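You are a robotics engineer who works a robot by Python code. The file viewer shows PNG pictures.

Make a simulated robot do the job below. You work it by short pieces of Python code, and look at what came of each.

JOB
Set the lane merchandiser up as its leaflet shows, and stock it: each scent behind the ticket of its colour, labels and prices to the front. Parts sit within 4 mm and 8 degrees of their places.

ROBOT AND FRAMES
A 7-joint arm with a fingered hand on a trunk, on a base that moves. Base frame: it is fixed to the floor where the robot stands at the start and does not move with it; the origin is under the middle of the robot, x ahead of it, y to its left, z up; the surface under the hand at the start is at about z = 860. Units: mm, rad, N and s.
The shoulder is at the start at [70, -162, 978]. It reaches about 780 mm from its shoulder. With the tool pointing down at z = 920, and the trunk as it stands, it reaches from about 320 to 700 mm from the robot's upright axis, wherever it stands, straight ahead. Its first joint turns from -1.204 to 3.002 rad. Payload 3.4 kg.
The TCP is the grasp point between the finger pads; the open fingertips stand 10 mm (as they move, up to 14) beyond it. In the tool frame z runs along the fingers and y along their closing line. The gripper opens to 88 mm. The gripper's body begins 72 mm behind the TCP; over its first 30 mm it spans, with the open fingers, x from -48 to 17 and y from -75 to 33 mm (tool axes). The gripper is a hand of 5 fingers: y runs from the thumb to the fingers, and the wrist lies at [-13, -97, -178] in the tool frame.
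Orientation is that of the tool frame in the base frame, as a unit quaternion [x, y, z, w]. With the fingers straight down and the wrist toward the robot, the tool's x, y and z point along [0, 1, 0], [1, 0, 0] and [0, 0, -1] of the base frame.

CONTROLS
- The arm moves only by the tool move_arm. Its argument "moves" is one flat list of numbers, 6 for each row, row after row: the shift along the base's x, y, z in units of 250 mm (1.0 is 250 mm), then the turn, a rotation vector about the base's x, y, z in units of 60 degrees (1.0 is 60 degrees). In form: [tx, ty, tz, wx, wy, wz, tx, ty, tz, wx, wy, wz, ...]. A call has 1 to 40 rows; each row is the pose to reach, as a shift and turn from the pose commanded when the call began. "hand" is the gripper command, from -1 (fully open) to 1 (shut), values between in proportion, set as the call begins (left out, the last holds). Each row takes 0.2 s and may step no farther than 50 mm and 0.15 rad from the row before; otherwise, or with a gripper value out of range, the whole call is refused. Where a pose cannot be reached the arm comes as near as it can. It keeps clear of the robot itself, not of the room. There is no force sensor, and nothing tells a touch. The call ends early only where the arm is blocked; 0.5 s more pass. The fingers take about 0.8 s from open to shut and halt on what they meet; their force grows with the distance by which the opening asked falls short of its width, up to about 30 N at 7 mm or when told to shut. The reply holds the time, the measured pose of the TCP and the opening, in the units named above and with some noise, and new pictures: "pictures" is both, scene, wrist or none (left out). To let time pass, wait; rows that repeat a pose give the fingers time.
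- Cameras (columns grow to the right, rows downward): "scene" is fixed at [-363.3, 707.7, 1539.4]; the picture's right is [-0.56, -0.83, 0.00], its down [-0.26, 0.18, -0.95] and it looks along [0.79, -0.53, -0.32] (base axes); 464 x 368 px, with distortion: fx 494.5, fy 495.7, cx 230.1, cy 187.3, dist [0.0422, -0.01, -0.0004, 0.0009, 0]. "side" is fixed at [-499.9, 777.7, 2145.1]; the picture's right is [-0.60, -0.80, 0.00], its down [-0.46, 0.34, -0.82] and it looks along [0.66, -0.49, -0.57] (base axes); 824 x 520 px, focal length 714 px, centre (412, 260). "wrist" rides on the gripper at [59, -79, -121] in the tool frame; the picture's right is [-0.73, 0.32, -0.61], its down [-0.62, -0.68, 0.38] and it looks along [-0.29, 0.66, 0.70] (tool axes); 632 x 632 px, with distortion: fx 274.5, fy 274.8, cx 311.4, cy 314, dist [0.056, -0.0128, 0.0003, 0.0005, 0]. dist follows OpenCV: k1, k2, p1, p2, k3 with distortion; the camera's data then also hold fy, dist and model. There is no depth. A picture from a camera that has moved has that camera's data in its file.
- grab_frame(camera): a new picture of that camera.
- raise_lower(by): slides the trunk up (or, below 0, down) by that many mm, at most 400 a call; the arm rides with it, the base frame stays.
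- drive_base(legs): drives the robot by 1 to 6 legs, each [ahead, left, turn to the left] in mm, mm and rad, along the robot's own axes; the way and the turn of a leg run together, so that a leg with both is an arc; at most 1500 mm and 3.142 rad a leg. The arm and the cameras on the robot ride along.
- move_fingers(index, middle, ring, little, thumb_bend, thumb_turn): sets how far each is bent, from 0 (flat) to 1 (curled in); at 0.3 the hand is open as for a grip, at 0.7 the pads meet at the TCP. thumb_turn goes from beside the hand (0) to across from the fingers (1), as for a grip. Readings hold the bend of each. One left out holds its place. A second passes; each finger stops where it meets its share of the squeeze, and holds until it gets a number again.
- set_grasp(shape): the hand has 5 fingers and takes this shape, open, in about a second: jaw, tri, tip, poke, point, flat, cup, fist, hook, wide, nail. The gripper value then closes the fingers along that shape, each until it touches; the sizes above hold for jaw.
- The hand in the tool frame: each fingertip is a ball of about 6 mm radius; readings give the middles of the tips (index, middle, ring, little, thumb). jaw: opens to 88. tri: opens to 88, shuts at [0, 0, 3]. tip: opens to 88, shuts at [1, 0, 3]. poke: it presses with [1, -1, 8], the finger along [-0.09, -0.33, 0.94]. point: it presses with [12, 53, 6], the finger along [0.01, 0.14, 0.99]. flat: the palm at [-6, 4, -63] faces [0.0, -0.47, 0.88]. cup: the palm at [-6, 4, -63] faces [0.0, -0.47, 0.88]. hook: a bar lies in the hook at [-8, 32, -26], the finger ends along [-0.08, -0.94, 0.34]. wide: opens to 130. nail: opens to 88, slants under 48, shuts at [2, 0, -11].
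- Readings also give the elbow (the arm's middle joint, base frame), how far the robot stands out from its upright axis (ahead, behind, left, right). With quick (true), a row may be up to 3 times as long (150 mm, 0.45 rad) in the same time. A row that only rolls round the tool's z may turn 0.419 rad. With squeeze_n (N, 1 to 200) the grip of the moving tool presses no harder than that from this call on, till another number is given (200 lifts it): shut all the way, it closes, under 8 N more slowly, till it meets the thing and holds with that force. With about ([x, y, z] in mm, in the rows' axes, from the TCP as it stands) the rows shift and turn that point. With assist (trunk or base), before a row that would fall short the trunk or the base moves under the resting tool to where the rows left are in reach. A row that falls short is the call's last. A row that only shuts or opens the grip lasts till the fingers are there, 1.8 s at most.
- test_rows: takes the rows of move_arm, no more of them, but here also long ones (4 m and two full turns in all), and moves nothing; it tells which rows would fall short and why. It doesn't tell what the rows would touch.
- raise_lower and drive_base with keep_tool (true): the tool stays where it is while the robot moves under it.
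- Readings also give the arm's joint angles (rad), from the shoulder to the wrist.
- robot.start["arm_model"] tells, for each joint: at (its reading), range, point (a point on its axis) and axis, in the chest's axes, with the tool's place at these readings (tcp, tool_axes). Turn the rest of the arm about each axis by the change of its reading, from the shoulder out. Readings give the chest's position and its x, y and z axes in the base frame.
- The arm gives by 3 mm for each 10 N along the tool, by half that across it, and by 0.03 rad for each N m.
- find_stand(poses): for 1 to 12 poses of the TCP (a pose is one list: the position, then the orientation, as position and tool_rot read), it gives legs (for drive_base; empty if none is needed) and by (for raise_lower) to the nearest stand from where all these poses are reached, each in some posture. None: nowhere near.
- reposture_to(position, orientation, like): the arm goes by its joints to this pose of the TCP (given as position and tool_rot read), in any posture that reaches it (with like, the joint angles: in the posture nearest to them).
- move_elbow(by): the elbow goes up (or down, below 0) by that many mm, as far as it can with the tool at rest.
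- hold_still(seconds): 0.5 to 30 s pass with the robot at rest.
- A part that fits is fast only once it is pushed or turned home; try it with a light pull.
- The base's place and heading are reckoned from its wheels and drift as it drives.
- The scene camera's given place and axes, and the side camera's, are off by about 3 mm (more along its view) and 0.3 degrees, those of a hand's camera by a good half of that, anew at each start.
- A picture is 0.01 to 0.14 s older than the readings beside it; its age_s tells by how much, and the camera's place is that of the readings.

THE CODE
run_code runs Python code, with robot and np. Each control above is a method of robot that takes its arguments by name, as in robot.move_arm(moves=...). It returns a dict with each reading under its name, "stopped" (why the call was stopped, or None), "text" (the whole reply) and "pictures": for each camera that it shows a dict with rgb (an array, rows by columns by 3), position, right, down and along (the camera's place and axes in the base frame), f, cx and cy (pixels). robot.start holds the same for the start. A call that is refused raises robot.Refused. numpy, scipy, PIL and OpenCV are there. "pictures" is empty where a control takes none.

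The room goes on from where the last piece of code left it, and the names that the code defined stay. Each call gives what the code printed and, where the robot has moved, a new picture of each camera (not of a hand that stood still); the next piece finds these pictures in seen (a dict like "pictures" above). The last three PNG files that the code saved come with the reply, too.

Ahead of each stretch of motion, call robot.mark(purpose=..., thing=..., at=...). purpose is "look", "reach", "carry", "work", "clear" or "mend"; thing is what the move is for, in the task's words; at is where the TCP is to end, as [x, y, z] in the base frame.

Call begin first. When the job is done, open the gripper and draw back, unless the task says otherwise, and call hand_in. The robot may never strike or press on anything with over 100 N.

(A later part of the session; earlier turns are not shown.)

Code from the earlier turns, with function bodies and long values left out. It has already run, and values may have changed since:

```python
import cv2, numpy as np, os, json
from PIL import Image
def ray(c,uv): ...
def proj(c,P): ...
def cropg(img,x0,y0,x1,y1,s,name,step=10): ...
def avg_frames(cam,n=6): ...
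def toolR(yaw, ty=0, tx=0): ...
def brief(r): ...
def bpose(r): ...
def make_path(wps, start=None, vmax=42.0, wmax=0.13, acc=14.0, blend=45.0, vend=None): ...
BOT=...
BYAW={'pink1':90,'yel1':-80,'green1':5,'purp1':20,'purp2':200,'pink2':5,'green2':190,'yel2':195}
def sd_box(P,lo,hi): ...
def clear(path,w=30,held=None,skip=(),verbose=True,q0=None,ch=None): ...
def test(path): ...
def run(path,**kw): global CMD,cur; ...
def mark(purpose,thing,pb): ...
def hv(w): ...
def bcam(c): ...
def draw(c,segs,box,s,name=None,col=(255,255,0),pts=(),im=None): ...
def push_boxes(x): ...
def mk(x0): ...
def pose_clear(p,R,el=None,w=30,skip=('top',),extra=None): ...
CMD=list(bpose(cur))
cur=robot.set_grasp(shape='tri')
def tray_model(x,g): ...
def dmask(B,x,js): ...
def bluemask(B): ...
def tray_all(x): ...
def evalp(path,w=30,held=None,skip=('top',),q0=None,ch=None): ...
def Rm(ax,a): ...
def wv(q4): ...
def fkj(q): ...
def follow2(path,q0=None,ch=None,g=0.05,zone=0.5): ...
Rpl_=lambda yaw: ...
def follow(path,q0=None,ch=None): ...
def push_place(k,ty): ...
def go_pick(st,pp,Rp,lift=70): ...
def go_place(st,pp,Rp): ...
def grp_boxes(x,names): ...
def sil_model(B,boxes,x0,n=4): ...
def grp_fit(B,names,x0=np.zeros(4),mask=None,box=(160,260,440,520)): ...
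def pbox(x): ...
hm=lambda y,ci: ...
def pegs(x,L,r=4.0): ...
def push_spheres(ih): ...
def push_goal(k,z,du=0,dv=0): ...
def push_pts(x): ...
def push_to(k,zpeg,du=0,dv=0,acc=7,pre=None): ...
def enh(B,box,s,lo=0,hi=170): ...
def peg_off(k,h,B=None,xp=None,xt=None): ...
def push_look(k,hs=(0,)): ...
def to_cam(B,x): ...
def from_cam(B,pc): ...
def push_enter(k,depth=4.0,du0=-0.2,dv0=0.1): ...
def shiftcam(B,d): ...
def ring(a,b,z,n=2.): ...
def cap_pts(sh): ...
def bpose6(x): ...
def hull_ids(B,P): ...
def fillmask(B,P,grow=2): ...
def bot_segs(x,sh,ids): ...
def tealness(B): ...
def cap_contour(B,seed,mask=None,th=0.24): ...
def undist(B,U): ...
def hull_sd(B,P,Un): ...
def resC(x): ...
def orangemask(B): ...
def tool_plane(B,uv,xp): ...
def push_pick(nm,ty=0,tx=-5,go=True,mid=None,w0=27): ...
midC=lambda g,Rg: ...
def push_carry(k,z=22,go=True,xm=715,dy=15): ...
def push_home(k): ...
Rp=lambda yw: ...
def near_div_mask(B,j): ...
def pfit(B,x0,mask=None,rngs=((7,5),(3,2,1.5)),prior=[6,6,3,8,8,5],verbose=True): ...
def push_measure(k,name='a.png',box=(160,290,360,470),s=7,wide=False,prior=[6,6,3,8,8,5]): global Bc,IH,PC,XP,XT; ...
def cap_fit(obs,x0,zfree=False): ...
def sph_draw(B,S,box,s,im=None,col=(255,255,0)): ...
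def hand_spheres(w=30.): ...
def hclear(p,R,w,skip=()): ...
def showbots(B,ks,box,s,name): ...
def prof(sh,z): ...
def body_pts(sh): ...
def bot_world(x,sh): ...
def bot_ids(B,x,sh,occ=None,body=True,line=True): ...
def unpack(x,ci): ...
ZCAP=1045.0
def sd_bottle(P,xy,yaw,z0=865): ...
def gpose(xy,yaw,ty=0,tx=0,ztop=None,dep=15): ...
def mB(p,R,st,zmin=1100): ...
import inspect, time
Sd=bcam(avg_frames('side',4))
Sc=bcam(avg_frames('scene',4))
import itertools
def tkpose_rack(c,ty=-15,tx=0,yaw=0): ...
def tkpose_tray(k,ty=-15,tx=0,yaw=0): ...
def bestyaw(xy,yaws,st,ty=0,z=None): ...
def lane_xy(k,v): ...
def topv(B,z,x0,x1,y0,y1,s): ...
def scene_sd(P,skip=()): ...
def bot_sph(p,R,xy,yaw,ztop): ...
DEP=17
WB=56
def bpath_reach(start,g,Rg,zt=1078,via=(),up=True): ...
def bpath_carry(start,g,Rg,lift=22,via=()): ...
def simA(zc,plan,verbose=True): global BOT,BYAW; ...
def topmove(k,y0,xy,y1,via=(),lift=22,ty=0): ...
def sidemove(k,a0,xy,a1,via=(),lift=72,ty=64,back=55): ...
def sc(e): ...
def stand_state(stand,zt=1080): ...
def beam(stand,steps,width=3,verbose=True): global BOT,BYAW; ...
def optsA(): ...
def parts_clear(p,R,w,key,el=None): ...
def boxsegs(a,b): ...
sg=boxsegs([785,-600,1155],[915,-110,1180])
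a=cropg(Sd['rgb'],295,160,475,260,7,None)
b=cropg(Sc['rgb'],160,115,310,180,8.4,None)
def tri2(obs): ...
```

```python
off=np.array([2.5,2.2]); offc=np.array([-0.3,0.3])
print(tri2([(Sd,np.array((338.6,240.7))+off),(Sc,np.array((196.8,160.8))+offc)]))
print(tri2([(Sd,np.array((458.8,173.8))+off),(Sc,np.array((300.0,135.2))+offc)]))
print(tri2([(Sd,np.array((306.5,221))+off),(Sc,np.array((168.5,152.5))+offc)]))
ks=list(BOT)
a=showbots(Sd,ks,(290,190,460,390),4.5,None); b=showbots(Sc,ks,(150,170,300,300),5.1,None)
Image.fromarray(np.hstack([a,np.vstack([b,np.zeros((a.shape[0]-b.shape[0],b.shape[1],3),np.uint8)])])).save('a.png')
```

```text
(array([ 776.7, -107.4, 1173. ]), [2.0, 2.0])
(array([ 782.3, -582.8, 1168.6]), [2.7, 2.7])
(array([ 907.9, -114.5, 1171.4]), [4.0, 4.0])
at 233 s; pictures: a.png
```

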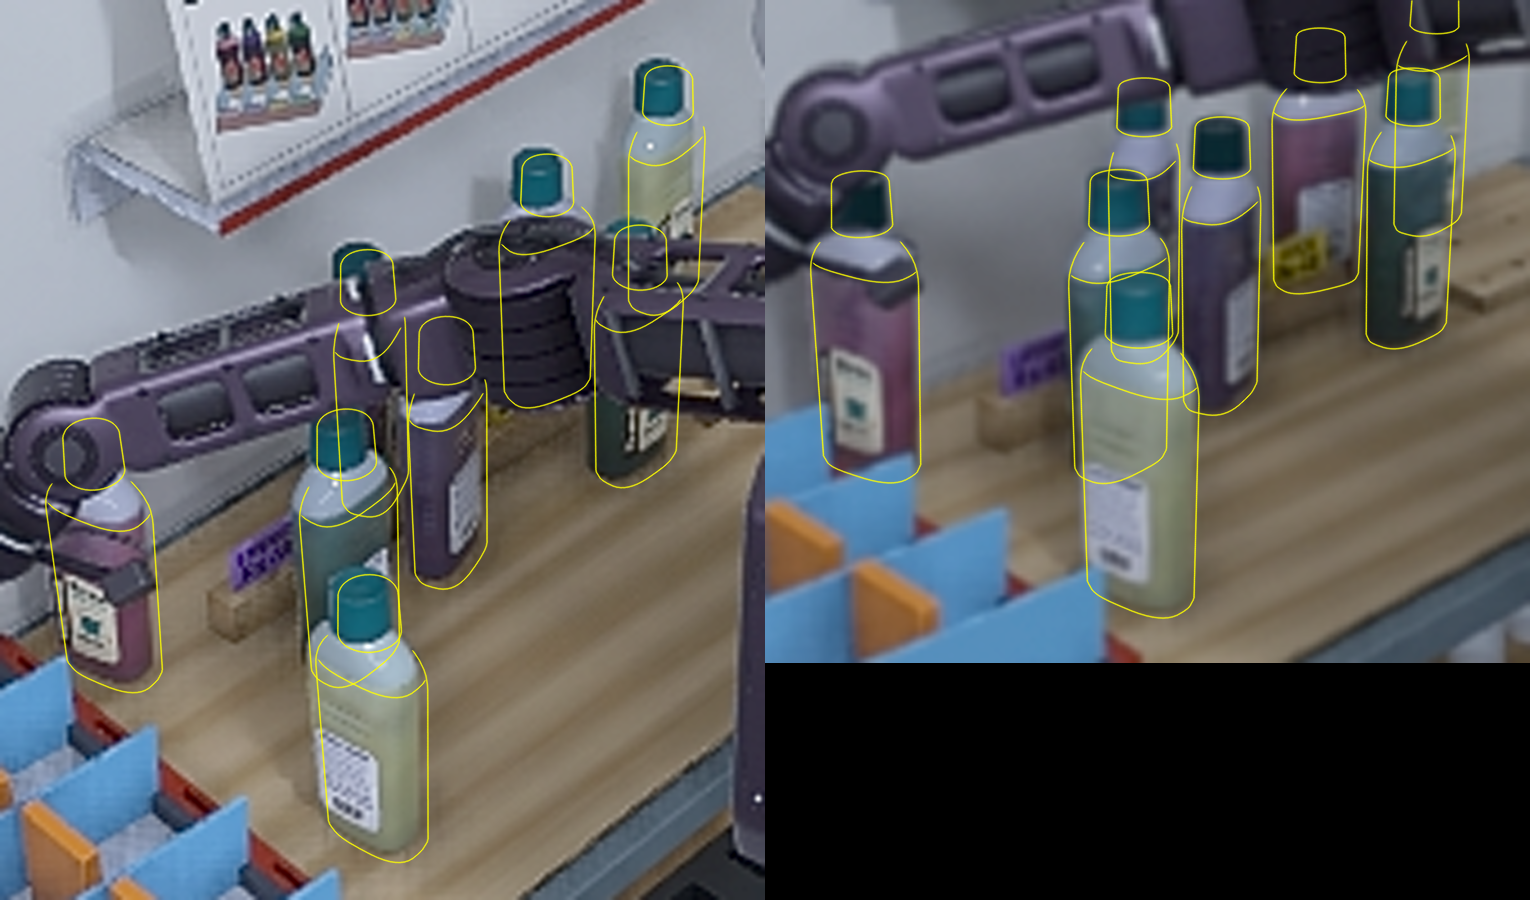

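```python
_scene_sd1=scene_sd
def scene_sd(P,skip=()):
    d=_scene_sd1(P,skip)
    if 'ledge' in d: d['ledge']=sd_box(P,[782,-600,1163],[925,-108,1178])
    return d
def hx(R):
    y=R[:,1].copy(); y[2]=0; y/=np.linalg.norm(y); return np.array([-y[1],y[0],0])
def bpath_reach(start,g,Rg,zt=1072,via=(),slant=0):
    w=[]
    if start[0][2]<zt-5: w.append((np.r_[start[0][:2],zt],start[1],20))
    w+=list(via)
    w+=[(g+hx(Rg)*55*slant+[0,0,max(42,zt-g[2])],Rg,25),(g+hx(Rg)*14*slant+[0,0,12],Rg,8),(g,Rg)]
    return make_path(w,start=start,acc=13,vend=(22,12))
def topmove(k,y0,xy,y1,via=(),lift=16,ty=0,slant=0,rvia=()):
    def fn(st):
        g,Rg=gpose(BOT[k],y0,ty,dep=DEP); s,Rs=gpose(xy,y1,ty,dep=DEP)
        return bpath_reach(st,g,Rg,slant=slant,via=rvia),bpath_carry((g,Rg),s,Rs,lift,[(gpose(v[:2],v[2],ty,dep=DEP)[0]+[0,0,lift],toolR(v[2],ty),40) for v in via]),xy,y1-y0
    return k,fn
def optsA():
    A=[((y0,ty),(y0,y1,ty),topmove('pink1',y0,(566,-262),y1,via=[(725,-62,y0+8),(660,-122,y0+30)],ty=ty)) for y0 in(-15,0) for y1 in(65,85) for ty in(0,-12)]
    P=[((y0,ty),(y0,y1,ty),topmove('purp1',y0,(637,-292),y1,ty=ty,slant=1)) for y0 in(35,50) for y1 in(-10,5) for ty in(0,-12)]
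    S=[((a0,ty),(a0,a1,ty),sidemove('purp2',a0,(628,-385),a1,via=[(740,-290,a0+5)],ty=ty)) for a0 in(20,35,50) for a1 in(50,70) for ty in(58,68)]
    G=[((y0,ty),(y0,y1,ty),topmove('green1',y0,(637,-228),y1,ty=ty,slant=1)) for y0 in(45,62) for y1 in(0,15) for ty in(0,-12)]
    Y=[((y0,),(y0,y1),topmove('yel1',y0,(637,-163),y1)) for y0,y1 in((20,10),(35,25),(50,40))]
    return [A,P,S,G,Y]
t0=time.time()
for stand in [(202.6,-65.6,10.1,1380),(170,-40,0,1370),(140,-60,5,1310)]:
    Bm=beam(stand,optsA(),2); print(time.time()-t0)
    for k,tag,e1,e2 in Bm[0][6]: print('   ',k,tag,*['| cl %d %s m %.2f dq %.2f q2 %.2f'%(e['cl'],e['k'],e['m'],e['dq'],e['q2']) for e in(e1,e2)],e2['qe'])
```

```text
(202.6, -65.6, 10.1, 1380) dead at purp2
6.306216716766357
    pink1 (0, 65, 0) | cl 13 ledge m 0.32 dq 0.27 q2 0.45 | cl 11 ledge m 0.22 dq 0.46 q2 1.55 [ 1.48  1.53 -2.19  2.14  1.49 -0.39 -0.51]
    purp1 (35, -10, 0) | cl 9 pink1 m 0.32 dq 0.29 q2 1.59 | cl 10 bar m 0.26 dq 0.27 q2 1.38 [ 1.2   1.36 -1.89  2.23  0.32 -1.08  1.71]
(170, -40, 0, 1370) dead at purp2
11.859123229980469
    pink1 (0, 85, 0) | cl 13 ledge m 0.51 dq 0.25 q2 0.20 | cl 11 ledge m 0.08 dq 0.59 q2 1.18 [ 1.56  1.16 -2.15  1.8   2.19 -0.67 -1.34]
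    purp1 (35, -10, -12) | cl 9 pink1 m 0.17 dq 0.42 q2 1.20 | cl 10 bar m 0.18 dq 0.19 q2 1.02 [ 1.44  1.   -2.03  2.03  0.5  -1.22  1.54]
(140, -60, 5, 1310) dead at purp2
19.653475522994995
    pink1 (0, 65, 0) | cl 13 ledge m 0.47 dq 0.20 q2 0.25 | cl 11 ledge m 0.38 dq 0.39 q2 1.35 [ 1.77  1.34 -2.18  2.    1.84 -0.6  -0.64]
    purp1 (35, -10, 0) | cl 9 pink1 m 0.39 dq 0.20 q2 1.37 | cl 10 bar m 0.30 dq 0.40 q2 1.17 [ 1.77  1.16 -2.21  2.08  0.69 -1.    1.55]
at 233 s; pictures: none, as the robot has not moved
```

```python
stand=(140,-60,5,1310); ch,q_,st_=stand_state(stand); b=Bm[0]
B0,Y0=dict(BOT),dict(BYAW); BOT,BYAW=dict(b[4]),dict(b[5])
for ty in(40,52,64,76):
    print('ty',ty)
    for al in(0,15,30,45,60,75,90):
        g,Rg=gpose(BOT['purp2'],al-90,ty,dep=DEP); o=[]
        for dz in(0,72):
            d=hclear(g+[0,0,dz],Rg,WB,('top','purp2')); k=min(d,key=d.get); o.append('%4d %-6s'%(d[k],k))
        print('   al',al,*o,'m',[round(mB(g,Rg,s)[0],2) for s in(stand,(140,-60,5,1250),(202.6,-65.6,10.1,1310),(170,-120,0,1280))])
for a0 in(20,35,50):
    r,c,xy,turn=sidemove('purp2',a0,(628,-385),60,via=[(740,-290,a0+5)],ty=64)[1](b[3]); print(evalp(r,WB,None,('top','purp2'),b[2],ch)); print([None if f[0] is None else tuple(f[0].round(1)) for f in follow(r,b[2],ch)][-8:])
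BOT,BYAW=B0,Y0
```

```text
ty 40
   al 0  -17 ledge   -24 leaf   m [np.float64(0.12), np.float64(0.11), np.float64(0.02), np.float64(0.01)]
   al 15  -17 ledge   -20 ledge  m [np.float64(0.27), np.float64(0.26), np.float64(0.08), np.float64(0.13)]
   al 30   -6 ledge   -22 ledge  m [np.float64(0.5), np.float64(0.47), np.float64(0.32), np.float64(0.33)]
   al 45    4 ledge   -22 ledge  m [np.float64(0.78), np.float64(0.71), np.float64(0.6), np.float64(0.58)]
   al 60    9 ledge   -22 ledge  m [np.float64(0.79), np.float64(0.86), np.float64(0.86), np.float64(0.82)]
   al 75    9 ledge   -22 ledge  m [np.float64(0.53), np.float64(0.67), np.float64(0.86), np.float64(0.86)]
   al 90   -4 ledge   -26 leaf   m [-1, np.float64(0.23), np.float64(0.81), np.float64(0.59)]
ty 52
   al 0   -7 ledge    -5 ledge  m [np.float64(0.09), np.float64(0.02), np.float64(0.04), np.float64(0.12)]
   al 15    6 ledge    -6 ledge  m [np.float64(0.26), np.float64(0.18), np.float64(0.13), np.float64(0.11)]
   al 30   18 ledge    -9 ledge  m [np.float64(0.54), np.float64(0.46), np.float64(0.36), np.float64(0.32)]
   al 45   25 ledge   -10 ledge  m [np.float64(0.85), np.float64(0.78), np.float64(0.71), np.float64(0.63)]
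   al 60   24 ledge   -18 ledge  m [np.float64(0.76), np.float64(0.86), np.float64(0.86), np.float64(0.86)]
   al 75   17 ledge   -18 ledge  m [np.float64(0.41), np.float64(0.6), np.float64(0.86), np.float64(0.82)]
   al 90    5 ledge   -37 ledge  m [-1, -1, np.float64(0.66), np.float64(0.44)]
ty 64
   al 0   19 ledge    12 ledge  m [np.float64(0.15), np.float64(0.1), -1, np.float64(0.04)]
   al 15   32 purp1    11 ledge  m [np.float64(0.4), np.float64(0.23), np.float64(0.18), np.float64(0.16)]
   al 30   11 purp1     8 ledge  m [np.float64(0.65), np.float64(0.52), np.float64(0.49), np.float64(0.42)]
   al 45   15 purp1     5 ledge  m [np.float64(0.69), np.float64(0.82), np.float64(0.6), np.float64(0.72)]
   al 60   15 green2    0 ledge  m [np.float64(0.68), np.float64(0.67), np.float64(0.57), np.float64(0.66)]
   al 75   -1 green2   -5 ledge  m [np.float64(0.2), np.float64(0.49), np.float64(0.84), np.float64(0.73)]
   al 90    4 green2  -22 ledge  m [-1, -1, np.float64(0.46), np.float64(0.22)]
ty 76
   al 0   13 green1   27 ledge  m [np.float64(0.08), np.float64(0.03), -1, -1]
   al 15    9 purp1    27 ledge  m [np.float64(0.25), np.float64(0.2), np.float64(0.09), np.float64(0.07)]
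   al 30  -24 purp1    26 ledge  m [np.float64(0.46), np.float64(0.39), np.float64(0.33), np.float64(0.32)]
   al 45  -11 purp1    23 ledge  m [np.float64(0.69), np.float64(0.55), np.float64(0.55), np.float64(0.46)]
   al 60   -2 green2   20 ledge  m [np.float64(0.55), np.float64(0.58), np.float64(0.78), np.float64(0.65)]
   al 75  -30 green2   15 ledge  m [-1, np.float64(0.32), np.float64(0.71), np.float64(0.61)]
   al 90  -13 green2    2 ledge  m [-1, -1, np.float64(0.14), -1]
None
[(np.float64(1.4), np.float64(1.2), np.float64(-1.9), np.float64(2.0), np.float64(-0.0), np.float64(-1.2), np.float64(3.0)), None, None, (np.float64(1.0), np.float64(0.9), np.float64(-1.4), np.float64(1.7), np.float64(-0.1), np.float64(-1.1), np.float64(3.0)), (np.float64(1.0), np.float64(0.8), np.float64(-1.4), np.float64(1.5), np.float64(-0.1), np.float64(-1.1), np.float64(3.0)), (np.float64(1.0), np.float64(0.8), np.float64(-1.3), np.float64(1.5), np.float64(-0.1), np.float64(-1.0), np.float64(3.0)), (np.float64(0.9), np.float64(0.8), np.float64(-1.3), np.float64(1.4), np.float64(-0.1), np.float64(-1.0), np.float64(2.9)), (np.float64(0.9), np.float64(0.7), np.float64(-1.3), np.float64(1.4), np.float64(-0.2), np.float64(-1.0), np.float64(2.9))]
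None
[(np.float64(1.4), np.float64(1.3), np.float64(-1.9), np.float64(1.9), np.float64(-0.0), np.float64(-0.7), np.float64(2.8)), (np.float64(1.3), np.float64(1.3), np.float64(-1.8), np.float64(1.9), np.float64(-0.1), np.float64(-0.7), np.float64(3.0)), None, (np.float64(1.0), np.float64(1.1), np.float64(-1.5), np.float64(1.6), np.float64(-0.2), np.float64(-0.7), np.float64(3.0)), (np.float64(1.0), np.float64(1.0), np.float64(-1.4), np.float64(1.5), np.float64(-0.2), np.float64(-0.7), np.float64(3.0)), (np.float64(1.0), np.float64(0.9), np.float64(-1.4), np.float64(1.4), np.float64(-0.2), np.float64(-0.7), np.float64(2.9)), (np.float64(1.0), np.float64(0.9), np.float64(-1.3), np.float64(1.4), np.float64(-0.2), np.float64(-0.6), np.float64(2.9)), (np.float64(0.9), np.float64(0.8), np.float64(-1.3), np.float64(1.3), np.float64(-0.2), np.float64(-0.6), np.float64(2.9))]
{'cl': -7, 'k': 'green2', 'm': np.float64(0.15), 'dq': np.float64(0.28), 'q2': np.float64(1.34), 'n': 18, 'qe': array([ 0.94,  0.86, -1.27,  1.2 , -0.11, -0.22,  2.73])}
[(np.float64(1.2), np.float64(1.3), np.float64(-1.7), np.float64(1.6), np.float64(0.1), np.float64(-0.2), np.float64(2.6)), (np.float64(1.0), np.float64(1.3), np.float64(-1.4), np.float64(1.6), np.float64(-0.1), np.float64(-0.2), np.float64(2.8)), (np.float64(0.9), np.float64(1.1), np.float64(-1.2), np.float64(1.4), np.float64(-0.2), np.float64(-0.2), np.float64(2.9)), (np.float64(0.9), np.float64(1.0), np.float64(-1.2), np.float64(1.3), np.float64(-0.2), np.float64(-0.2), np.float64(2.8)), (np.float64(0.9), np.float64(1.0), np.float64(-1.2), np.float64(1.3), np.float64(-0.1), np.float64(-0.2), np.float64(2.8)), (np.float64(0.9), np.float64(0.9), np.float64(-1.3), np.float64(1.3), np.float64(-0.1), np.float64(-0.2), np.float64(2.8)), (np.float64(0.9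), np.float64(0.9), np.float64(-1.3), np.float64(1.2), np.float64(-0.1), np.float64(-0.2), np.float64(2.7)), (np.float64(0.9), np.float64(0.9), np.float64(-1.3), np.float64(1.2), np.float64(-0.1), np.float64(-0.2), np.float64(2.7))]
at 233 s; pictures: none, as the robot has not moved
```

```python
def sidemove(k,y0,xy,y1,via=(),lift=70,ty=-55,back=50,pre=110,zpre=48):
    def fn(st):
        g,Rg=gpose(BOT[k],y0,ty,dep=DEP-1); s,Rs=gpose(xy,y1,ty,dep=DEP-1); d=Rg[:,2].copy(); d[2]=0; d/=np.linalg.norm(d)
        w=[(np.r_[st[0][:2],1075],st[1],20),(g-d*pre+[0,0,zpre],Rg,40),(g-d*back+[0,0,14],Rg,20),(g,Rg)]
        return make_path(w,start=st,acc=13,vend=(22,12)),bpath_carry((g,Rg),s,Rs,lift,[(gpose(v[:2],v[2],ty,dep=DEP-1)[0]+[0,0,lift if len(v)<4 else v[3]],toolR(v[2],ty),30) for v in via]),xy,y1-y0
    return k,fn
def optsA(PP=(637,-292),PS=(628,-375)):
    A=[((y0,ty),(y0,y1,ty),topmove('pink1',y0,(566,-250),y1,via=[(725,-62,y0+8),(660,-122,y0+30)],ty=ty)) for y0 in(-10,0) for y1 in(65,80) for ty in(0,-10)]
    P=[((y0,ty),(y0,y1,ty),topmove('purp1',y0,PP,y1,ty=ty,slant=1)) for y0 in(45,55) for y1 in(0,15) for ty in(0,-12)]
    S=[((a0,ty),(a0,a1,ty),sidemove('purp2',a0,PS,a1,via=[(745,-290,a0)],ty=ty)) for a0 in(65,80,95) for a1 in(60,80) for ty in(-50,-60)]
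    G=[((y0,ty),(y0,y1,ty),topmove('green1',y0,(637,-228),y1,ty=ty,slant=1)) for y0 in(50,65) for y1 in(5,20) for ty in(0,-12)]
    Y=[((y0,),(y0,y1),topmove('yel1',y0,(637,-163),y1)) for y0,y1 in((20,10),(35,25),(50,40))]
    return [A,P,S,G,Y]
B0,Y0=dict(BOT),dict(BYAW); BOT,BYAW=dict(b[4]),dict(b[5])
for ty in(-40,-50,-60,-70):
    print('ty',ty)
    for yw in(50,65,80,95,110):
        g,Rg=gpose(BOT['purp2'],yw,ty,dep=DEP); o=[]
        for dz in(0,70):
            d=hclear(g+[0,0,dz],Rg,WB,('top','purp2')); k=min(d,key=d.get); o.append('%4d %-6s'%(d[k],k))
        print('   yaw',yw,*o,'m',[float(round(mB(g,Rg,s)[0],2)) for s in(stand,(202.6,-65.6,10.1,1380))],[float(round(mB(*gpose((628,-375),yw,ty),s)[0],2)) for s in(stand,(202.6,-65.6,10.1,1380))])
BOT,BYAW=B0,Y0
```

```text
ty -40
   yaw 50    9 ledge   -28 leaf   m [0.85, 0.86] [0.42, 0.35]
   yaw 65    7 ledge   -25 leaf   m [0.79, 0.86] [-1.0, 0.29]
   yaw 80   -1 ledge   -24 leaf   m [0.59, 0.84] [0.4, 0.28]
   yaw 95  -13 ledge   -25 leaf   m [0.19, 0.67] [0.49, -0.91]
   yaw 110  -35 ledge   -29 leaf   m [-1.0, 0.37] [0.41, -1.0]
ty -50
   yaw 50   23 ledge   -21 ledge  m [0.86, 0.75] [0.37, -1.0]
   yaw 65   20 purp1   -21 ledge  m [0.87, 0.85] [-1.0, 0.32]
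   yaw 80   22 ledge   -20 ledge  m [0.74, 0.84] [-1.0, 0.3]
   yaw 95   10 ledge   -21 ledge  m [0.43, 0.7] [-1.0, 0.25]
   yaw 110  -11 ledge   -21 ledge  m [-1.0, 0.34] [0.27, -1.0]
ty -60
   yaw 50   31 purp1   -23 ledge  m [0.77, 0.76] [0.35, 0.35]
   yaw 65   11 purp1   -17 ledge  m [0.85, 0.76] [0.45, 0.06]
   yaw 80   32 purp1   -16 ledge  m [0.82, 0.55] [-1.0, -1.0]
   yaw 95   14 green2  -16 ledge  m [0.54, 0.56] [-1.0, 0.23]
   yaw 110  -20 green2  -20 ledge  m [-1.0, 0.23] [-1.0, 0.12]
ty -70
   yaw 50   27 purp1   -11 ledge  m [0.8, 0.76] [0.37, 0.17]
   yaw 65   11 purp1    -6 ledge  m [0.7, 0.85] [0.46, 0.42]
   yaw 80   29 purp1    -6 ledge  m [0.77, 0.74] [-1.0, 0.47]
   yaw 95   14 green2   -5 ledge  m [0.35, 0.59] [0.34, 0.4]
   yaw 110  -23 green2   -7 ledge  m [-1.0, 0.4] [0.13, 0.29]
at 233 s; pictures: none, as the robot has not moved
```

```python
def optsA(P1=(635,-435)):
    vp=(lambda y0:[(725,-62,y0+8),(655,-125,y0+25),(635,-250,y0+45)]) if P1[1]<-300 else (lambda y0:[(725,-62,y0+8),(660,-122,y0+30)])
    A=[((y0,ty),(y0,y1,ty),topmove('pink1',y0,P1,y1,via=vp(y0),ty=ty)) for y0 in(-12,0) for y1 in(60,75) for ty in(0,)]
    P=[((y0,ty),(y0,y1,ty),topmove('purp1',y0,(637,-358),y1,ty=ty,slant=1)) for y0 in(45,55) for y1 in(-10,5) for ty in(0,-10)]
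    G=[((y0,ty),(y0,y1,ty),topmove('green1',y0,(637,-292),y1,ty=ty,slant=1)) for y0 in(50,62) for y1 in(0,15) for ty in(0,)]
    Y=[((y0,),(y0,y1),topmove('yel1',y0,(637,-226),y1)) for y0,y1 in((20,10),(35,25),(50,40))]
    S=[((a0,ty),(a0,a1,ty),sidemove('purp2',a0,(642,-156),a1,via=[(852,-220,a0-10),(850,-70,a0-10),(735,-62,a1)],ty=ty,lift=10)) for a0 in(70,85) for a1 in(80,100) for ty in(-52,-60)]
    return [A,P,G,Y,S]
def showB(Bm):
    for k,tag,e1,e2 in Bm[0][6]: print('   ',k,tag,*['| cl %d %s m %.2f dq %.2f q2 %.2f'%(e['cl'],e['k'],e['m'],e['dq'],e['q2']) for e in(e1,e2)],e2['qe'])
t0=time.time(); RES={}
for stand in [(202.6,-65.6,10.1,1350),(202.6,-65.6,10.1,1400),(165,-60,5,1330),(140,-60,5,1310)]:
    Bm=beam(stand,optsA(),2,False); RES[stand]=Bm; print(stand,Bm[0][0],time.time()-t0); showB(Bm)
```

```text
(202.6, -65.6, 10.1, 1350) dead at purp2
(202.6, -65.6, 10.1, 1350) 0.25 5.424933910369873
    pink1 (0, 60, 0) | cl 13 ledge m 0.29 dq 0.26 q2 0.47 | cl 11 ledge m 0.20 dq 0.42 q2 1.64 [ 1.6   1.6  -2.11  1.51  2.36 -0.82 -1.44]
    purp1 (45, -10, 0) | cl 9 pink1 m 0.47 dq 0.30 q2 1.65 | cl 10 bar m 0.30 dq 0.29 q2 1.60 [ 1.48  1.59 -2.07  2.2   0.47 -0.89  1.46]
    green1 (62, 0, 0) | cl 9 purp1 m 0.24 dq 0.22 q2 1.63 | cl 14 purp1 m 0.22 dq 0.29 q2 1.47 [ 1.38  1.45 -1.98  2.27  0.43 -0.95  1.47]
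    yel1 (50, 40) | cl 9 green1 m 0.12 dq 0.10 q2 1.49 | cl 20 green1 m 0.25 dq 0.11 q2 1.37 [ 1.52  1.36 -2.09  2.17  0.78 -0.55  0.68]
(202.6, -65.6, 10.1, 1400) dead at purp2
(202.6, -65.6, 10.1, 1400) 0.23999999999999977 9.823734045028687
    pink1 (0, 60, 0) | cl 13 ledge m 0.34 dq 0.28 q2 0.44 | cl 11 ledge m 0.24 dq 0.56 q2 1.54 [ 1.41  1.49 -2.14  1.4   2.62 -0.7  -1.69]
    purp1 (45, -10, 0) | cl 9 pink1 m 0.29 dq 0.38 q2 1.57 | cl 10 bar m 0.30 dq 0.40 q2 1.51 [ 1.24  1.48 -2.01  2.09  0.27 -0.82  1.66]
    green1 (62, 0, 0) | cl 9 purp1 m 0.33 dq 0.29 q2 1.54 | cl 14 purp1 m 0.26 dq 0.38 q2 1.39 [ 1.15  1.37 -1.9   2.16  0.25 -0.89  1.6 ]
    yel1 (50, 40) | cl 9 green1 m 0.21 dq 0.10 q2 1.41 | cl 20 green1 m 0.35 dq 0.10 q2 1.30 [ 1.32  1.28 -2.04  2.07  0.55 -0.46  0.86]
(165, -60, 5, 1330) dead at purp2
(165, -60, 5, 1330) 0.25 15.281595230102539
    pink1 (0, 60, 0) | cl 13 ledge m 0.42 dq 0.22 q2 0.28 | cl 11 ledge m 0.33 dq 0.41 q2 1.41 [ 1.58  1.37 -2.04  1.34  2.41 -0.89 -1.42]
    purp1 (45, -10, -10) | cl 9 pink1 m 0.38 dq 0.36 q2 1.41 | cl 10 bar m 0.31 dq 0.26 q2 1.31 [ 1.63  1.3  -2.11  2.09  0.59 -1.09  1.38]
    green1 (62, 0, 0) | cl 9 purp1 m 0.27 dq 0.29 q2 1.33 | cl 14 purp1 m 0.37 dq 0.33 q2 1.28 [ 1.59  1.27 -2.08  2.13  0.61 -0.91  1.37]
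    yel1 (35, 25) | cl 9 green1 m 0.27 dq 0.11 q2 1.29 | cl 20 green1 m 0.35 dq 0.10 q2 1.16 [ 1.63  1.15 -2.12  2.1   0.73 -0.69  1.03]
(140, -60, 5, 1310) dead at purp2
(140, -60, 5, 1310) 0.25 20.58826780319214
    pink1 (0, 60, 0) | cl 13 ledge m 0.47 dq 0.20 q2 0.25 | cl 11 ledge m 0.40 dq 0.38 q2 1.34 [ 1.59  1.31 -1.98  1.24  2.4  -0.97 -1.39]
    purp1 (45, -10, -10) | cl 9 pink1 m 0.38 dq 0.30 q2 1.34 | cl 10 bar m 0.32 dq 0.31 q2 1.25 [ 1.77  1.24 -2.2   2.02  0.69 -1.06  1.34]
    green1 (62, 0, 0) | cl 9 purp1 m 0.30 dq 0.27 q2 1.26 | cl 14 purp1 m 0.30 dq 0.32 q2 1.21 [ 1.77  1.2  -2.19  2.06  0.72 -0.87  1.34]
    yel1 (20, 10) | cl 9 green1 m 0.34 dq 0.12 q2 1.23 | cl 20 green1 m 0.37 dq 0.10 q2 1.06 [ 1.75  1.05 -2.18  2.09  0.71 -0.85  1.35]
at 233 s; pictures: none, as the robot has not moved
```

```python
stand=(165,-60,5,1330); ch,q_,st_=stand_state(stand); b=RES[stand][0]
B0,Y0=dict(BOT),dict(BYAW); BOT,BYAW=dict(b[4]),dict(b[5])
try:
  for a0,a1,ty in((70,80,-55),(85,90,-55),(70,70,-48)):
    r,c,xy,turn=sidemove('purp2',a0,(642,-156),a1,via=[(852,-220,a0-10),(850,-70,a0-10),(735,-62,a1)],ty=ty,lift=10)[1](b[3])
    clear(r,WB,None,('top','purp2'),q0=b[2],ch=ch); q=follow(r,b[2],ch)[-1][0]
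    clear(c,34,bot_sph(*r[-1],BOT['purp2'],BYAW['purp2'],ZCAP),('top','purp2'),q0=q,ch=ch)
    print(np.array([np.r_[p[0],f[0] if f[0] is not None else np.zeros(7)] for p,f in zip(c,follow(c,q,ch))]).round(1)[::2])
finally: BOT,BYAW=B0,Y0
```

```text
rows 17 clear: hand-green1 2@13, hand-yel1 9@0, hand-ledge 31@16, hand-purp1 36@14, hand-leaf 46@16, hand-wall 50@16
  min margin 0.36, max dq 0.19 q end [ 1.36  0.89 -1.92  1.36 -0.28 -0.18  0.74] elbow [ 474. -419. 1275.]
rows 18 clear: hand-brkL -5@5, held-bar 3@0, held-tpink 14@0, held-tgreen 15@1, hand-green1 18@0, hand-ledge 19@4
  min margin 0.26, max dq 0.17 q end [ 1.43  1.   -2.22  2.24 -0.4  -0.83  0.68] elbow [ 451. -444. 1286.]
[[ 840.7 -273.9 1033.7    1.4    0.9   -1.9    1.4   -0.3   -0.2    0.7]
 [ 843.7 -255.8 1040.7    1.4    0.8   -2.     1.4   -0.2   -0.3    0.7]
 [ 849.5 -193.  1040.7    1.5    0.7   -2.1    1.4    0.    -0.6    0.7]
 [ 848.6 -121.6 1040.7    1.5    0.5   -2.1    1.4    0.1   -0.7    0.7]
 [ 819.   -67.  1040.7    1.5    0.4   -2.1    1.5    0.1   -0.8    0.7]
 [ 747.7  -64.  1040.7    1.5    0.6   -2.1    1.8   -0.1   -0.8    0.7]
 [ 690.5 -104.1 1040.7    1.5    0.8   -2.2    2.1   -0.2   -0.8    0.7]
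 [ 650.5 -144.6 1040.7    1.5    1.    -2.2    2.2   -0.3   -0.8    0.7]
 [ 639.6 -155.6 1035.4    1.4    1.    -2.2    2.2   -0.4   -0.8    0.7]]
rows 19 clear: hand-purp1 9@15, hand-yel1 9@0, hand-green1 22@6, hand-ledge 29@18, hand-green2 43@18, hand-leaf 43@18
  min margin 0.36, max dq 0.19 q end [ 1.29  0.9  -1.8   1.19 -0.04  0.24  0.31] elbow [ 470. -421. 1264.]
rows 18 clear: hand-brkL -1@5, held-bar 3@0, held-tpink 14@0, held-tgreen 15@1, hand-yel1 18@17, hand-ledge 18@4
  min margin 0.32, max dq 0.18 q end [ 1.19  1.13 -1.89  2.18 -0.33 -0.49  0.41] elbow [ 412. -468. 1264.]
[[ 840.6 -274.5 1033.7    1.3    0.9   -1.8    1.2   -0.     0.2    0.3]
 [ 843.5 -256.5 1040.7    1.3    0.9   -1.8    1.3   -0.     0.1    0.4]
 [ 849.3 -193.7 1040.7    1.4    0.8   -1.9    1.4    0.    -0.2    0.4]
 [ 848.3 -122.3 1040.7    1.4    0.6   -1.9    1.4    0.1   -0.4    0.4]
 [ 818.8  -67.5 1040.7    1.4    0.6   -1.9    1.5    0.1   -0.5    0.4]
 [ 747.6  -64.5 1040.7    1.3    0.7   -1.9    1.8   -0.    -0.5    0.4]
 [ 690.4 -104.6 1040.7    1.3    0.9   -1.9    2.    -0.1   -0.5    0.4]
 [ 650.4 -145.  1040.7    1.2    1.1   -1.9    2.2   -0.2   -0.5    0.4]
 [ 639.6 -156.  1035.4    1.2    1.1   -1.9    2.2   -0.3   -0.5    0.4]]
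rows 17 clear: hand-yel1 9@0, hand-green1 19@13, hand-ledge 19@16, hand-leaf 34@16, hand-purp1 44@14, hand-wall 50@16
  min margin 0.36, max dq 0.18 q end [ 1.48  0.86 -2.07  1.31  0.12 -0.07  0.52] elbow [ 486. -410. 1297.]
rows 18 clear: hand-brkL -8@5, held-bar 3@0, hand-ledge 8@4, held-tpink 14@0, held-tgreen 15@1, held-yel1 21@17
  min margin 0.23, max dq 0.18 q end [ 1.44  0.94 -2.17  2.26 -0.15 -0.97  0.7 ] elbow [ 466. -431. 1289.]
[[ 840.9 -273.9 1034.     1.5    0.9   -2.1    1.3    0.1   -0.1    0.5]
 [ 843.9 -255.9 1041.     1.5    0.8   -2.1    1.4    0.2   -0.2    0.5]
 [ 849.7 -193.1 1041.     1.5    0.7   -2.1    1.4    0.2   -0.5    0.6]
 [ 848.8 -121.7 1041.     1.5    0.5   -2.1    1.4    0.3   -0.6    0.6]
 [ 819.2  -67.  1041.     1.5    0.4   -2.1    1.5    0.3   -0.7    0.7]
 [ 748.   -63.8 1041.     1.5    0.5   -2.1    1.8    0.1   -0.9    0.7]
 [ 690.8 -103.8 1041.     1.5    0.7   -2.1    2.1    0.    -0.9    0.7]
 [ 650.8 -144.2 1041.     1.5    0.9   -2.2    2.2   -0.1   -1.     0.7]
 [ 639.9 -155.2 1035.7    1.5    0.9   -2.2    2.3   -0.1   -1.     0.7]]
at 233 s; pictures: none, as the robot has not moved
```

```python
_scene_sd2=scene_sd
def scene_sd(P,skip=()):
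    d=_scene_sd2(P,skip); n=np.array([-42.,0,-133]); n/=np.linalg.norm(n); pl=(P-[915,0,1113])@n
    for k,(y0,y1) in(('brkL',(-130,-108)),('brkR',(-600,-578))):
        if k in d: d[k]=np.maximum(sd_box(P,[790,y0,1113],[925,y1,1165]),pl)
    return d
def sc(e): 
    return -9 if e is None else min((e['cl']-6)/12,(e['m']-0.05)/0.25,(0.62-e['dq'])/0.25,(1.95-e['q2'])/0.3,1.3)
def optS():
    return [((a0,ty,pre),(a0,a1,ty,pre),sidemove('purp2',a0,(642,-156),a1,via=[(858,-245,a0),(855,-60,a0),(735,-58,a1)],ty=ty,lift=10,pre=pre,zpre=zp,back=35)) for a0 in(70,78,86) for a1 in(80,100) for ty in(-52,-60) for pre,zp in((110,55),(85,45))]
B0,Y0=dict(BOT),dict(BYAW)
try:
  for stand in RES:
    ch,q_,st_=stand_state(stand); b=RES[stand][0]; BOT,BYAW=dict(b[4]),dict(b[5]); o=[]
    for key,tag,(k,fn) in optS():
        r,c,xy,turn=fn(b[3]); e1=evalp(r[2:],WB,None,('top',k),b[2],ch)
        if e1 is None: continue
        e2=evalp(c[3:],34,bot_sph(*r[-1],BOT[k],BYAW[k],ZCAP),('top',k),e1['qe'],ch); o.append((min(sc(e1),sc(e2)),tag,e1,e2))
    o.sort(key=lambda x:-x[0]); print(stand)
    for s,tag,e1,e2 in o[:4]: print('   ',tag,*['| cl %d %s m %.2f dq %.2f q2 %.2f'%(e['cl'],e['k'],e['m'],e['dq'],e['q2']) for e in(e1,e2) if e],e1['qe'])
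finally: BOT,BYAW=B0,Y0
```

```text
(202.6, -65.6, 10.1, 1350)
    (70, 80, -52, 110) | cl 12 green1 m 0.26 dq 0.17 q2 1.41 | cl 4 brkL m 0.15 dq 0.15 q2 1.14 [ 1.28  1.09 -1.88  1.56 -0.27 -0.26  0.71]
    (70, 80, -52, 85) | cl 12 green1 m 0.27 dq 0.17 q2 1.41 | cl 4 brkL m 0.15 dq 0.15 q2 1.15 [ 1.27  1.09 -1.86  1.56 -0.25 -0.26  0.68]
    (70, 100, -52, 110) | cl 12 green1 m 0.26 dq 0.17 q2 1.41 | cl 4 brkL m 0.28 dq 0.12 q2 1.29 [ 1.28  1.09 -1.88  1.56 -0.27 -0.26  0.71]
    (70, 100, -52, 85) | cl 12 green1 m 0.27 dq 0.17 q2 1.41 | cl 4 brkL m 0.28 dq 0.12 q2 1.29 [ 1.27  1.09 -1.86  1.56 -0.25 -0.26  0.68]
(202.6, -65.6, 10.1, 1400)
    (70, 80, -52, 110) | cl 12 green1 m 0.35 dq 0.18 q2 1.34 | cl 4 brkL m 0.30 dq 0.17 q2 1.06 [ 1.07  1.02 -1.74  1.42 -0.59 -0.24  0.96]
    (70, 80, -52, 85) | cl 12 green1 m 0.36 dq 0.18 q2 1.34 | cl 4 brkL m 0.30 dq 0.16 q2 1.06 [ 1.06  1.02 -1.72  1.42 -0.57 -0.23  0.93]
    (70, 100, -52, 110) | cl 12 green1 m 0.35 dq 0.18 q2 1.34 | cl 4 brkL m 0.42 dq 0.18 q2 1.21 [ 1.07  1.02 -1.74  1.42 -0.59 -0.24  0.96]
    (70, 100, -52, 85) | cl 12 green1 m 0.36 dq 0.18 q2 1.34 | cl 4 brkL m 0.42 dq 0.17 q2 1.21 [ 1.06  1.02 -1.72  1.42 -0.57 -0.23  0.93]
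(165, -60, 5, 1330)
    (70, 80, -52, 110) | cl 12 green1 m 0.36 dq 0.19 q2 1.18 | cl 4 brkL m 0.26 dq 0.17 q2 1.02 [ 1.4   0.88 -1.96  1.34 -0.09 -0.13  0.62]
    (70, 80, -52, 85) | cl 12 green1 m 0.37 dq 0.18 q2 1.17 | cl 4 brkL m 0.26 dq 0.17 q2 1.03 [ 1.4   0.88 -1.96  1.34 -0.08 -0.13  0.6 ]
    (70, 100, -52, 110) | cl 12 green1 m 0.36 dq 0.19 q2 1.18 | cl 4 brkL m 0.40 dq 0.14 q2 1.14 [ 1.4   0.88 -1.96  1.34 -0.09 -0.13  0.62]
    (70, 100, -52, 85) | cl 12 green1 m 0.37 dq 0.18 q2 1.17 | cl 4 brkL m 0.40 dq 0.14 q2 1.14 [ 1.4   0.88 -1.96  1.34 -0.08 -0.13  0.6 ]
(140, -60, 5, 1310)
    (70, 80, -52, 110) | cl 12 green1 m 0.27 dq 0.20 q2 1.07 | cl 4 brkL m 0.28 dq 0.19 q2 0.97 [ 1.49  0.82 -2.06  1.23 -0.07 -0.06  0.68]
    (70, 80, -52, 85) | cl 12 green1 m 0.28 dq 0.19 q2 1.07 | cl 4 brkL m 0.28 dq 0.19 q2 0.97 [ 1.49  0.82 -2.05  1.23 -0.07 -0.06  0.68]
    (70, 100, -52, 110) | cl 12 green1 m 0.27 dq 0.20 q2 1.07 | cl 4 brkL m 0.34 dq 0.15 q2 1.10 [ 1.49  0.82 -2.06  1.23 -0.07 -0.06  0.68]
    (70, 100, -52, 85) | cl 12 green1 m 0.28 dq 0.19 q2 1.07 | cl 4 brkL m 0.34 dq 0.15 q2 1.10 [ 1.49  0.82 -2.05  1.23 -0.07 -0.06  0.68]
at 233 s; pictures: none, as the robot has not moved
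```

```python
Sc=bcam(avg_frames('scene',12)); Sd=bcam(avg_frames('side',12))
def planev(B,y,x0,x1,z0,z1,s,off=(0,0)):
    xs=np.arange(x1,x0,-1/s); zs=np.arange(z1,z0,-1/s); X,Z=np.meshgrid(xs,zs); U=(proj(B,np.stack([X,np.full_like(X,y),Z],-1))+off).astype(np.float32)
    im=cv2.remap(B['rgb'],U[...,0],U[...,1],cv2.INTER_CUBIC).astype(float); lo,hi=np.percentile(im,[1,99.5]); im=np.clip((im-lo)/(hi-lo)*255,0,255).astype(np.uint8).copy()
    for x in range(int(np.ceil(x0/20)*20),x1,20): c=int((x1-x)*s); cv2.line(im,(c,0),(c,12),(255,255,0),1); cv2.putText(im,str(x),(c-14,26),0,0.45,(255,255,0),1)
    for z in range(int(np.ceil(z0/20)*20),z1,20): r=int((z1-z)*s); cv2.line(im,(0,r),(12,r),(255,255,0),1); cv2.putText(im,str(z),(14,r+4),0,0.45,(255,255,0),1)
    return im
Image.fromarray(np.vstack([planev(Sc,-113,760,940,1085,1195,5),planev(Sd,-113,760,940,1085,1195,5,(-1.5,-1.5))])).save('a.png')
import glob,os; print(len(glob.glob('pics/*wrist.json')))
```

```text
439
at 233 s; pictures: a.png
```

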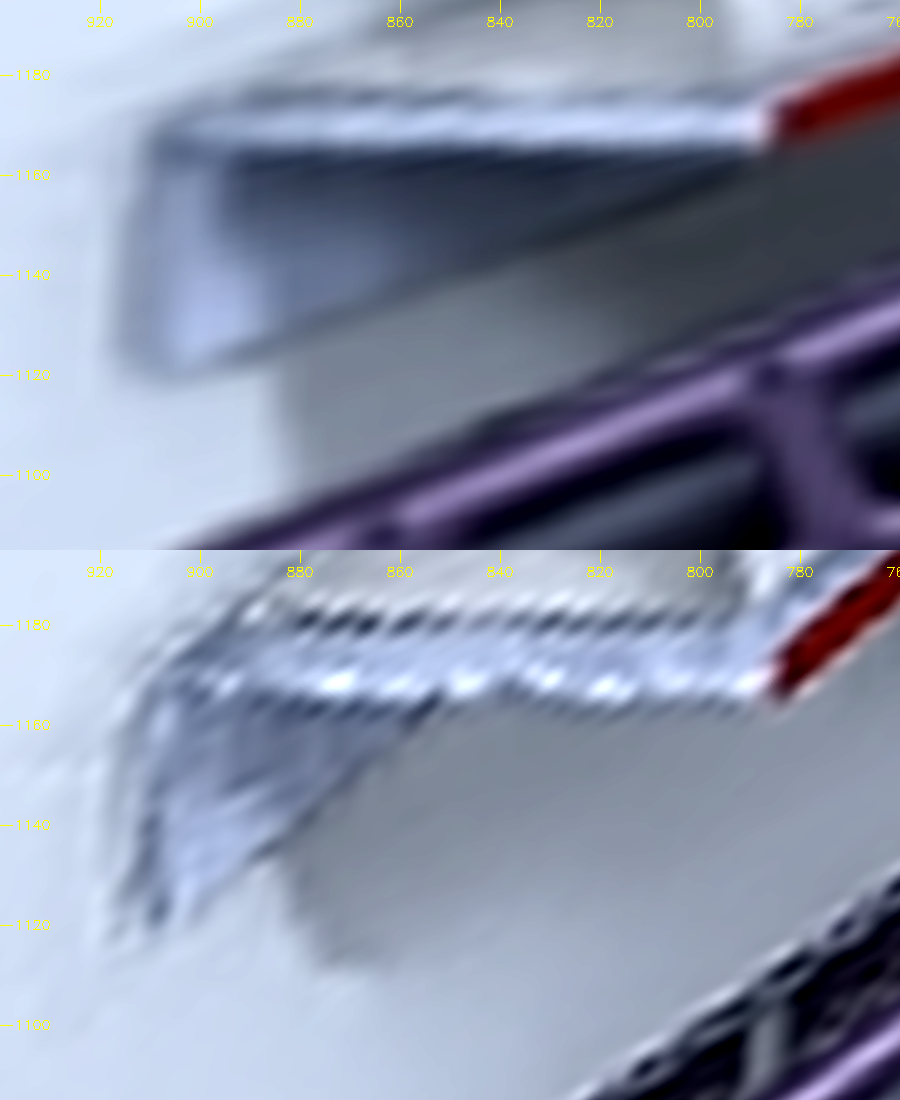

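```python
def scene_sd(P,skip=()):
    d=_scene_sd2(P,skip); d.pop('brkL',None); d.pop('brkR',None); d['batten']=sd_box(P,[893,-600,1115],[925,-108,1165]); d['wall']=910-P[:,0]
    return d
def optsA(P1=(635,-435)):
    vp=(lambda y0:[(725,-62,y0+8),(655,-125,y0+25),(635,-250,y0+45)])
    A=[((y0,ty),(y0,y1,ty),topmove('pink1',y0,P1,y1,via=vp(y0),ty=ty)) for y0 in(-15,-5) for y1 in(50,62) for ty in(0,)]
    P=[((y0,ty),(y0,y1,ty),topmove('purp1',y0,(637,-358),y1,ty=ty,slant=1)) for y0 in(48,58) for y1 in(-10,5) for ty in(0,)]
    G=[((y0,ty),(y0,y1,ty),topmove('green1',y0,(637,-292),y1,ty=ty,slant=1)) for y0 in(55,65) for y1 in(0,15) for ty in(0,)]
    Y=[((y0,),(y0,y1),topmove('yel1',y0,(637,-226),y1)) for y0,y1 in((35,25),(50,40),(65,55))]
    S=[((a0,ty),(a0,a1,ty),sidemove('purp2',a0,(642,-156),a1,via=[(858,-245,a0),(855,-60,a0),(735,-58,a1)],ty=ty,lift=10,pre=95,zpre=55,back=35)) for a0 in(72,80) for a1 in(90,105) for ty in(-54,-60)]
    return [A,P,G,Y,S]
def sc(e): 
    return -9 if e is None else min((e['cl']-1)/8,(e['m']-0.05)/0.25,(0.62-e['dq'])/0.25,(1.95-e['q2'])/0.3,1.3)
_evalp=evalp
def evalp(path,w=30,held=None,skip=('top',),q0=None,ch=None,trim=0):
    if held is not None and 'purp2' in skip: skip=tuple(skip)+('bar',)
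    return _evalp(path,w,held,skip,q0,ch)
t0=time.time(); RES={}
for stand in [(202.6,-65.6,10.1,1370),(202.6,-65.6,10.1,1400),(170,-60,5,1335)]:
    Bm=beam(stand,optsA(),3,False); RES[stand]=Bm; print(stand,Bm[0][0],time.time()-t0); showB(Bm)
```

```text
(202.6, -65.6, 10.1, 1370) 0.39999999999999997 7.897115230560303
    pink1 (-5, 62, 0) | cl 16 ledge m 0.24 dq 0.29 q2 0.43 | cl 15 ledge m 0.15 dq 0.51 q2 1.60 [ 1.55  1.55 -2.15  1.45  2.47 -0.79 -1.57]
    purp1 (48, -10, 0) | cl 9 pink1 m 0.43 dq 0.30 q2 1.61 | cl 10 bar m 0.34 dq 0.37 q2 1.57 [ 1.44  1.54 -2.1   2.16  0.39 -0.86  1.55]
    green1 (65, 15, 0) | cl 9 purp1 m 0.28 dq 0.28 q2 1.60 | cl 11 purp1 m 0.32 dq 0.36 q2 1.49 [ 1.41  1.47 -2.07  2.17  0.44 -0.67  1.22]
    yel1 (50, 40) | cl 9 green1 m 0.19 dq 0.13 q2 1.51 | cl 17 green1 m 0.29 dq 0.11 q2 1.34 [ 1.5   1.32 -2.15  2.13  0.67 -0.5   0.78]
    purp2 (80, 105, -54) | cl 9 yel1 m 0.30 dq 0.24 q2 1.38 | cl 11 yel1 m 0.38 dq 0.14 q2 1.28 [ 1.    1.27 -1.85  2.11 -0.97 -0.21  0.85]
(202.6, -65.6, 10.1, 1400) 0.43999999999999995 15.994158029556274
    pink1 (-5, 50, 0) | cl 16 ledge m 0.28 dq 0.30 q2 0.41 | cl 15 ledge m 0.17 dq 0.51 q2 1.58 [ 1.46  1.54 -2.19  1.49  2.57 -0.55 -1.51]
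    purp1 (48, -10, 0) | cl 9 pink1 m 0.35 dq 0.27 q2 1.61 | cl 10 bar m 0.37 dq 0.46 q2 1.51 [ 1.22  1.48 -1.98  2.09  0.28 -0.82  1.66]
    green1 (55, 15, 0) | cl 9 purp1 m 0.32 dq 0.18 q2 1.54 | cl 9 purp1 m 0.33 dq 0.25 q2 1.44 [ 1.18  1.42 -1.93  2.11  0.31 -0.64  1.31]
    yel1 (50, 40) | cl 9 green1 m 0.25 dq 0.12 q2 1.46 | cl 16 green1 m 0.35 dq 0.10 q2 1.30 [ 1.3   1.29 -2.01  2.07  0.56 -0.47  0.84]
    purp2 (80, 105, -54) | cl 9 yel1 m 0.35 dq 0.24 q2 1.35 | cl 11 yel1 m 0.47 dq 0.21 q2 1.23 [ 0.87  1.22 -1.77  2.02 -1.21 -0.22  1.04]
(170, -60, 5, 1335) 0.72 23.682035207748413
    pink1 (-5, 50, 0) | cl 16 ledge m 0.35 dq 0.23 q2 0.28 | cl 15 ledge m 0.25 dq 0.36 q2 1.46 [ 1.62  1.43 -2.09  1.45  2.32 -0.74 -1.22]
    purp1 (48, 5, 0) | cl 9 pink1 m 0.41 dq 0.16 q2 1.47 | cl 10 bar m 0.23 dq 0.35 q2 1.44 [ 1.77  1.42 -2.27  2.01  0.75 -0.65  1.03]
    green1 (55, 0, 0) | cl 9 purp1 m 0.30 dq 0.25 q2 1.46 | cl 9 purp1 m 0.25 dq 0.38 q2 1.27 [ 1.64  1.26 -2.15  2.14  0.57 -0.9   1.42]
    yel1 (35, 25) | cl 9 green1 m 0.26 dq 0.11 q2 1.29 | cl 18 green1 m 0.34 dq 0.10 q2 1.15 [ 1.68  1.14 -2.2   2.11  0.67 -0.67  1.1 ]
    purp2 (72, 105, -54) | cl 9 green1 m 0.34 dq 0.19 q2 1.17 | cl 11 yel1 m 0.44 dq 0.12 q2 1.17 [ 1.27  1.17 -1.95  2.06 -0.57 -0.09  0.57]
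at 233 s; pictures: none, as the robot has not moved
```

```python
brief(cur); print(BOT,BYAW)
o=[]
for zc in(1375,1395,1415):
    stand=(202.6,-65.6,10.1,zc); ch,q_,st_=stand_state(stand)
    for y0 in(-12,-3):
        g,Rg=gpose(BOT['pink1'],y0,0,dep=DEP); r=bpath_reach(st_,g,Rg); e1=evalp(r,WB,None,('top','pink1'),q_,ch)
        for (ya,yb,yc) in((8,25,45),(15,45,60),(20,55,70),(25,65,75),(5,10,20),(20,50,50)):
            for xm in(640,660):
              for y1 in(58,70):
                c=topmove('pink1',y0,(640,-435),y1,via=[(725,-62,ya),(660,-122,yb),(xm,-260,yc)])[1](st_)[1]
                e2=evalp(c,34,bot_sph(g,Rg,BOT['pink1'],BYAW['pink1'],ZCAP),('top','pink1'),e1['qe'],ch)
                if e2: o.append((min((e2['cl']-1)/12,(e2['m']-0.05)/0.25,(0.62-e2['dq'])/0.25),(zc,y0,ya,yb,yc,xm,y1),e1['m'],e2))
o.sort(key=lambda x:-x[0])
for x in o[:10]: print(round(x[0],2),*x[1:])
```

```text
t 232.9 stop None p [792.2 266.3 937.1] b [828.6 108.8 937.1] w 28.7 q [ 1.31  0.13 -1.63  0.84  1.66 -0.61 -0.9 ] el_b [ 595. -172. 1172.] chest [ 211.  -25. 1252.]
{'pink1': [836.0, -46.0], 'yel1': [620.0, -52.4], 'green1': [735.3, -149.4], 'purp1': [757.1, -255.4], 'purp2': [843.0, -274.7], 'pink2': [836.0, -431.3], 'green2': [736.9, -408.5], 'yel2': [851.2, -569.0]} {'pink1': 101.6, 'yel1': -84.5, 'green1': 3.7, 'purp1': 19.3, 'purp2': 205.4, 'pink2': -13.9, 'green2': 180.9, 'yel2': 188.0}
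0.92 (1375, -3, 20, 50, 50, 640, 58) 0.27 {'cl': 12, 'k': 'ledge', 'm': np.float64(0.3), 'dq': np.float64(0.37), 'q2': np.float64(1.58), 'n': 22, 'qe': array([ 1.5 ,  1.55, -2.12,  1.46,  2.48, -0.73, -1.52])}
0.92 (1375, -3, 20, 50, 50, 660, 58) 0.27 {'cl': 12, 'k': 'ledge', 'm': np.float64(0.3), 'dq': np.float64(0.34), 'q2': np.float64(1.58), 'n': 22, 'qe': array([ 1.48,  1.55, -2.1 ,  1.46,  2.48, -0.73, -1.52])}
0.84 (1375, -3, 20, 55, 70, 640, 58) 0.27 {'cl': 12, 'k': 'ledge', 'm': np.float64(0.3), 'dq': np.float64(0.41), 'q2': np.float64(1.58), 'n': 23, 'qe': array([ 1.49,  1.55, -2.11,  1.46,  2.48, -0.73, -1.52])}
0.84 (1375, -3, 20, 55, 70, 640, 70) 0.27 {'cl': 12, 'k': 'ledge', 'm': np.float64(0.3), 'dq': np.float64(0.41), 'q2': np.float64(1.52), 'n': 23, 'qe': array([ 1.45,  1.48, -2.07,  1.35,  2.52, -0.89, -1.72])}
0.84 (1395, -3, 20, 50, 50, 660, 58) 0.29 {'cl': 12, 'k': 'ledge', 'm': np.float64(0.28), 'dq': np.float64(0.41), 'q2': np.float64(1.54), 'n': 22, 'qe': array([ 1.4 ,  1.5 , -2.1 ,  1.41,  2.58, -0.69, -1.62])}
0.83 (1375, -3, 25, 65, 75, 640, 58) 0.27 {'cl': 11, 'k': 'ledge', 'm': np.float64(0.31), 'dq': np.float64(0.38), 'q2': np.float64(1.58), 'n': 24, 'qe': array([ 1.45,  1.55, -2.07,  1.46,  2.47, -0.73, -1.52])}
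0.83 (1375, -3, 25, 65, 75, 640, 70) 0.27 {'cl': 11, 'k': 'ledge', 'm': np.float64(0.31), 'dq': np.float64(0.38), 'q2': np.float64(1.52), 'n': 24, 'qe': array([ 1.41,  1.48, -2.03,  1.35,  2.52, -0.89, -1.72])}
0.83 (1375, -3, 25, 65, 75, 660, 58) 0.27 {'cl': 11, 'k': 'ledge', 'm': np.float64(0.31), 'dq': np.float64(0.41), 'q2': np.float64(1.57), 'n': 24, 'qe': array([ 1.41,  1.55, -2.03,  1.46,  2.47, -0.73, -1.52])}
0.83 (1375, -3, 25, 65, 75, 660, 70) 0.27 {'cl': 11, 'k': 'ledge', 'm': np.float64(0.31), 'dq': np.float64(0.41), 'q2': np.float64(1.51), 'n': 24, 'qe': array([ 1.37,  1.48, -1.99,  1.35,  2.51, -0.9 , -1.71])}
0.83 (1395, -3, 25, 65, 75, 640, 58) 0.29 {'cl': 11, 'k': 'ledge', 'm': np.float64(0.29), 'dq': np.float64(0.4), 'q2': np.float64(1.53), 'n': 24, 'qe': array([ 1.36,  1.5 , -2.06,  1.41,  2.58, -0.69, -1.62])}
at 233 s; pictures: none, as the robot has not moved
```

```python
mark('clear','pusher',CMD[0]+[0,0,128])
R_keep=CMD[1]
cur=robot.raise_lower(by=128); CMD=list(bpose(cur)); brief(cur)
g,Rg=gpose(BOT['pink1'],-4,0,dep=DEP); r=bpath_reach(CMD,g,Rg,zt=1070,via=[(np.array([826,30,1080.]),toolR(35,-10),60)])
e=evalp(r,WB,None,('top','pink1')); print(e); clear(r,WB,None,('top',))
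if e['cl']>9 and e['m']>0.2 and test(r):
    mark('reach','Rose bottle',g); run(r,hand=hv(WB)); print(cur['fingertips'])
```

```text
t 235.0 stop None p [ 792.   265.9 1063.6] b [ 828.4  108.4 1063.6] w 28.7 q [ 1.33  0.13 -1.66  0.85  1.68 -0.6  -0.89] el_b [ 593. -171. 1300.] chest [ 212.  -25. 1380.]
{'cl': 16, 'k': 'ledge', 'm': np.float64(0.32), 'dq': np.float64(0.3), 'q2': np.float64(0.42), 'n': 18, 'qe': array([ 1.32,  0.4 , -1.77,  1.25,  0.75, -1.04,  1.45])}
rows 18 clear: hand-pink1 8@17, hand-ledge 16@15, hand-wall 24@15, hand-batten 33@15, hand-leaf 33@14, arm-ledge 41@17
  min margin 0.32, max dq 0.30 q end [ 1.32  0.4  -1.77  1.25  0.75 -1.04  1.45] elbow [ 597. -253. 1302.]
  test: every row is in reach
t 239.1 stop None b [ 836.7  -44.3 1031.3] err [0.7 1.7 0.3] [-0.02 -0.16  0.03] w 53.8 q [ 1.33  0.39 -1.78  1.24  0.75 -1.04  1.45] el [ 597. -250. 1307.] ch 1379.5
[[6.8, 33.8, 2.7], [-7.8, 34.7, 2.7], [-21.2, -6.0, -45.9], [-30.4, -7.7, -52.3], [-0.2, -35.1, 2.2]]
at 239 s; pictures: scene, wrist, side
```

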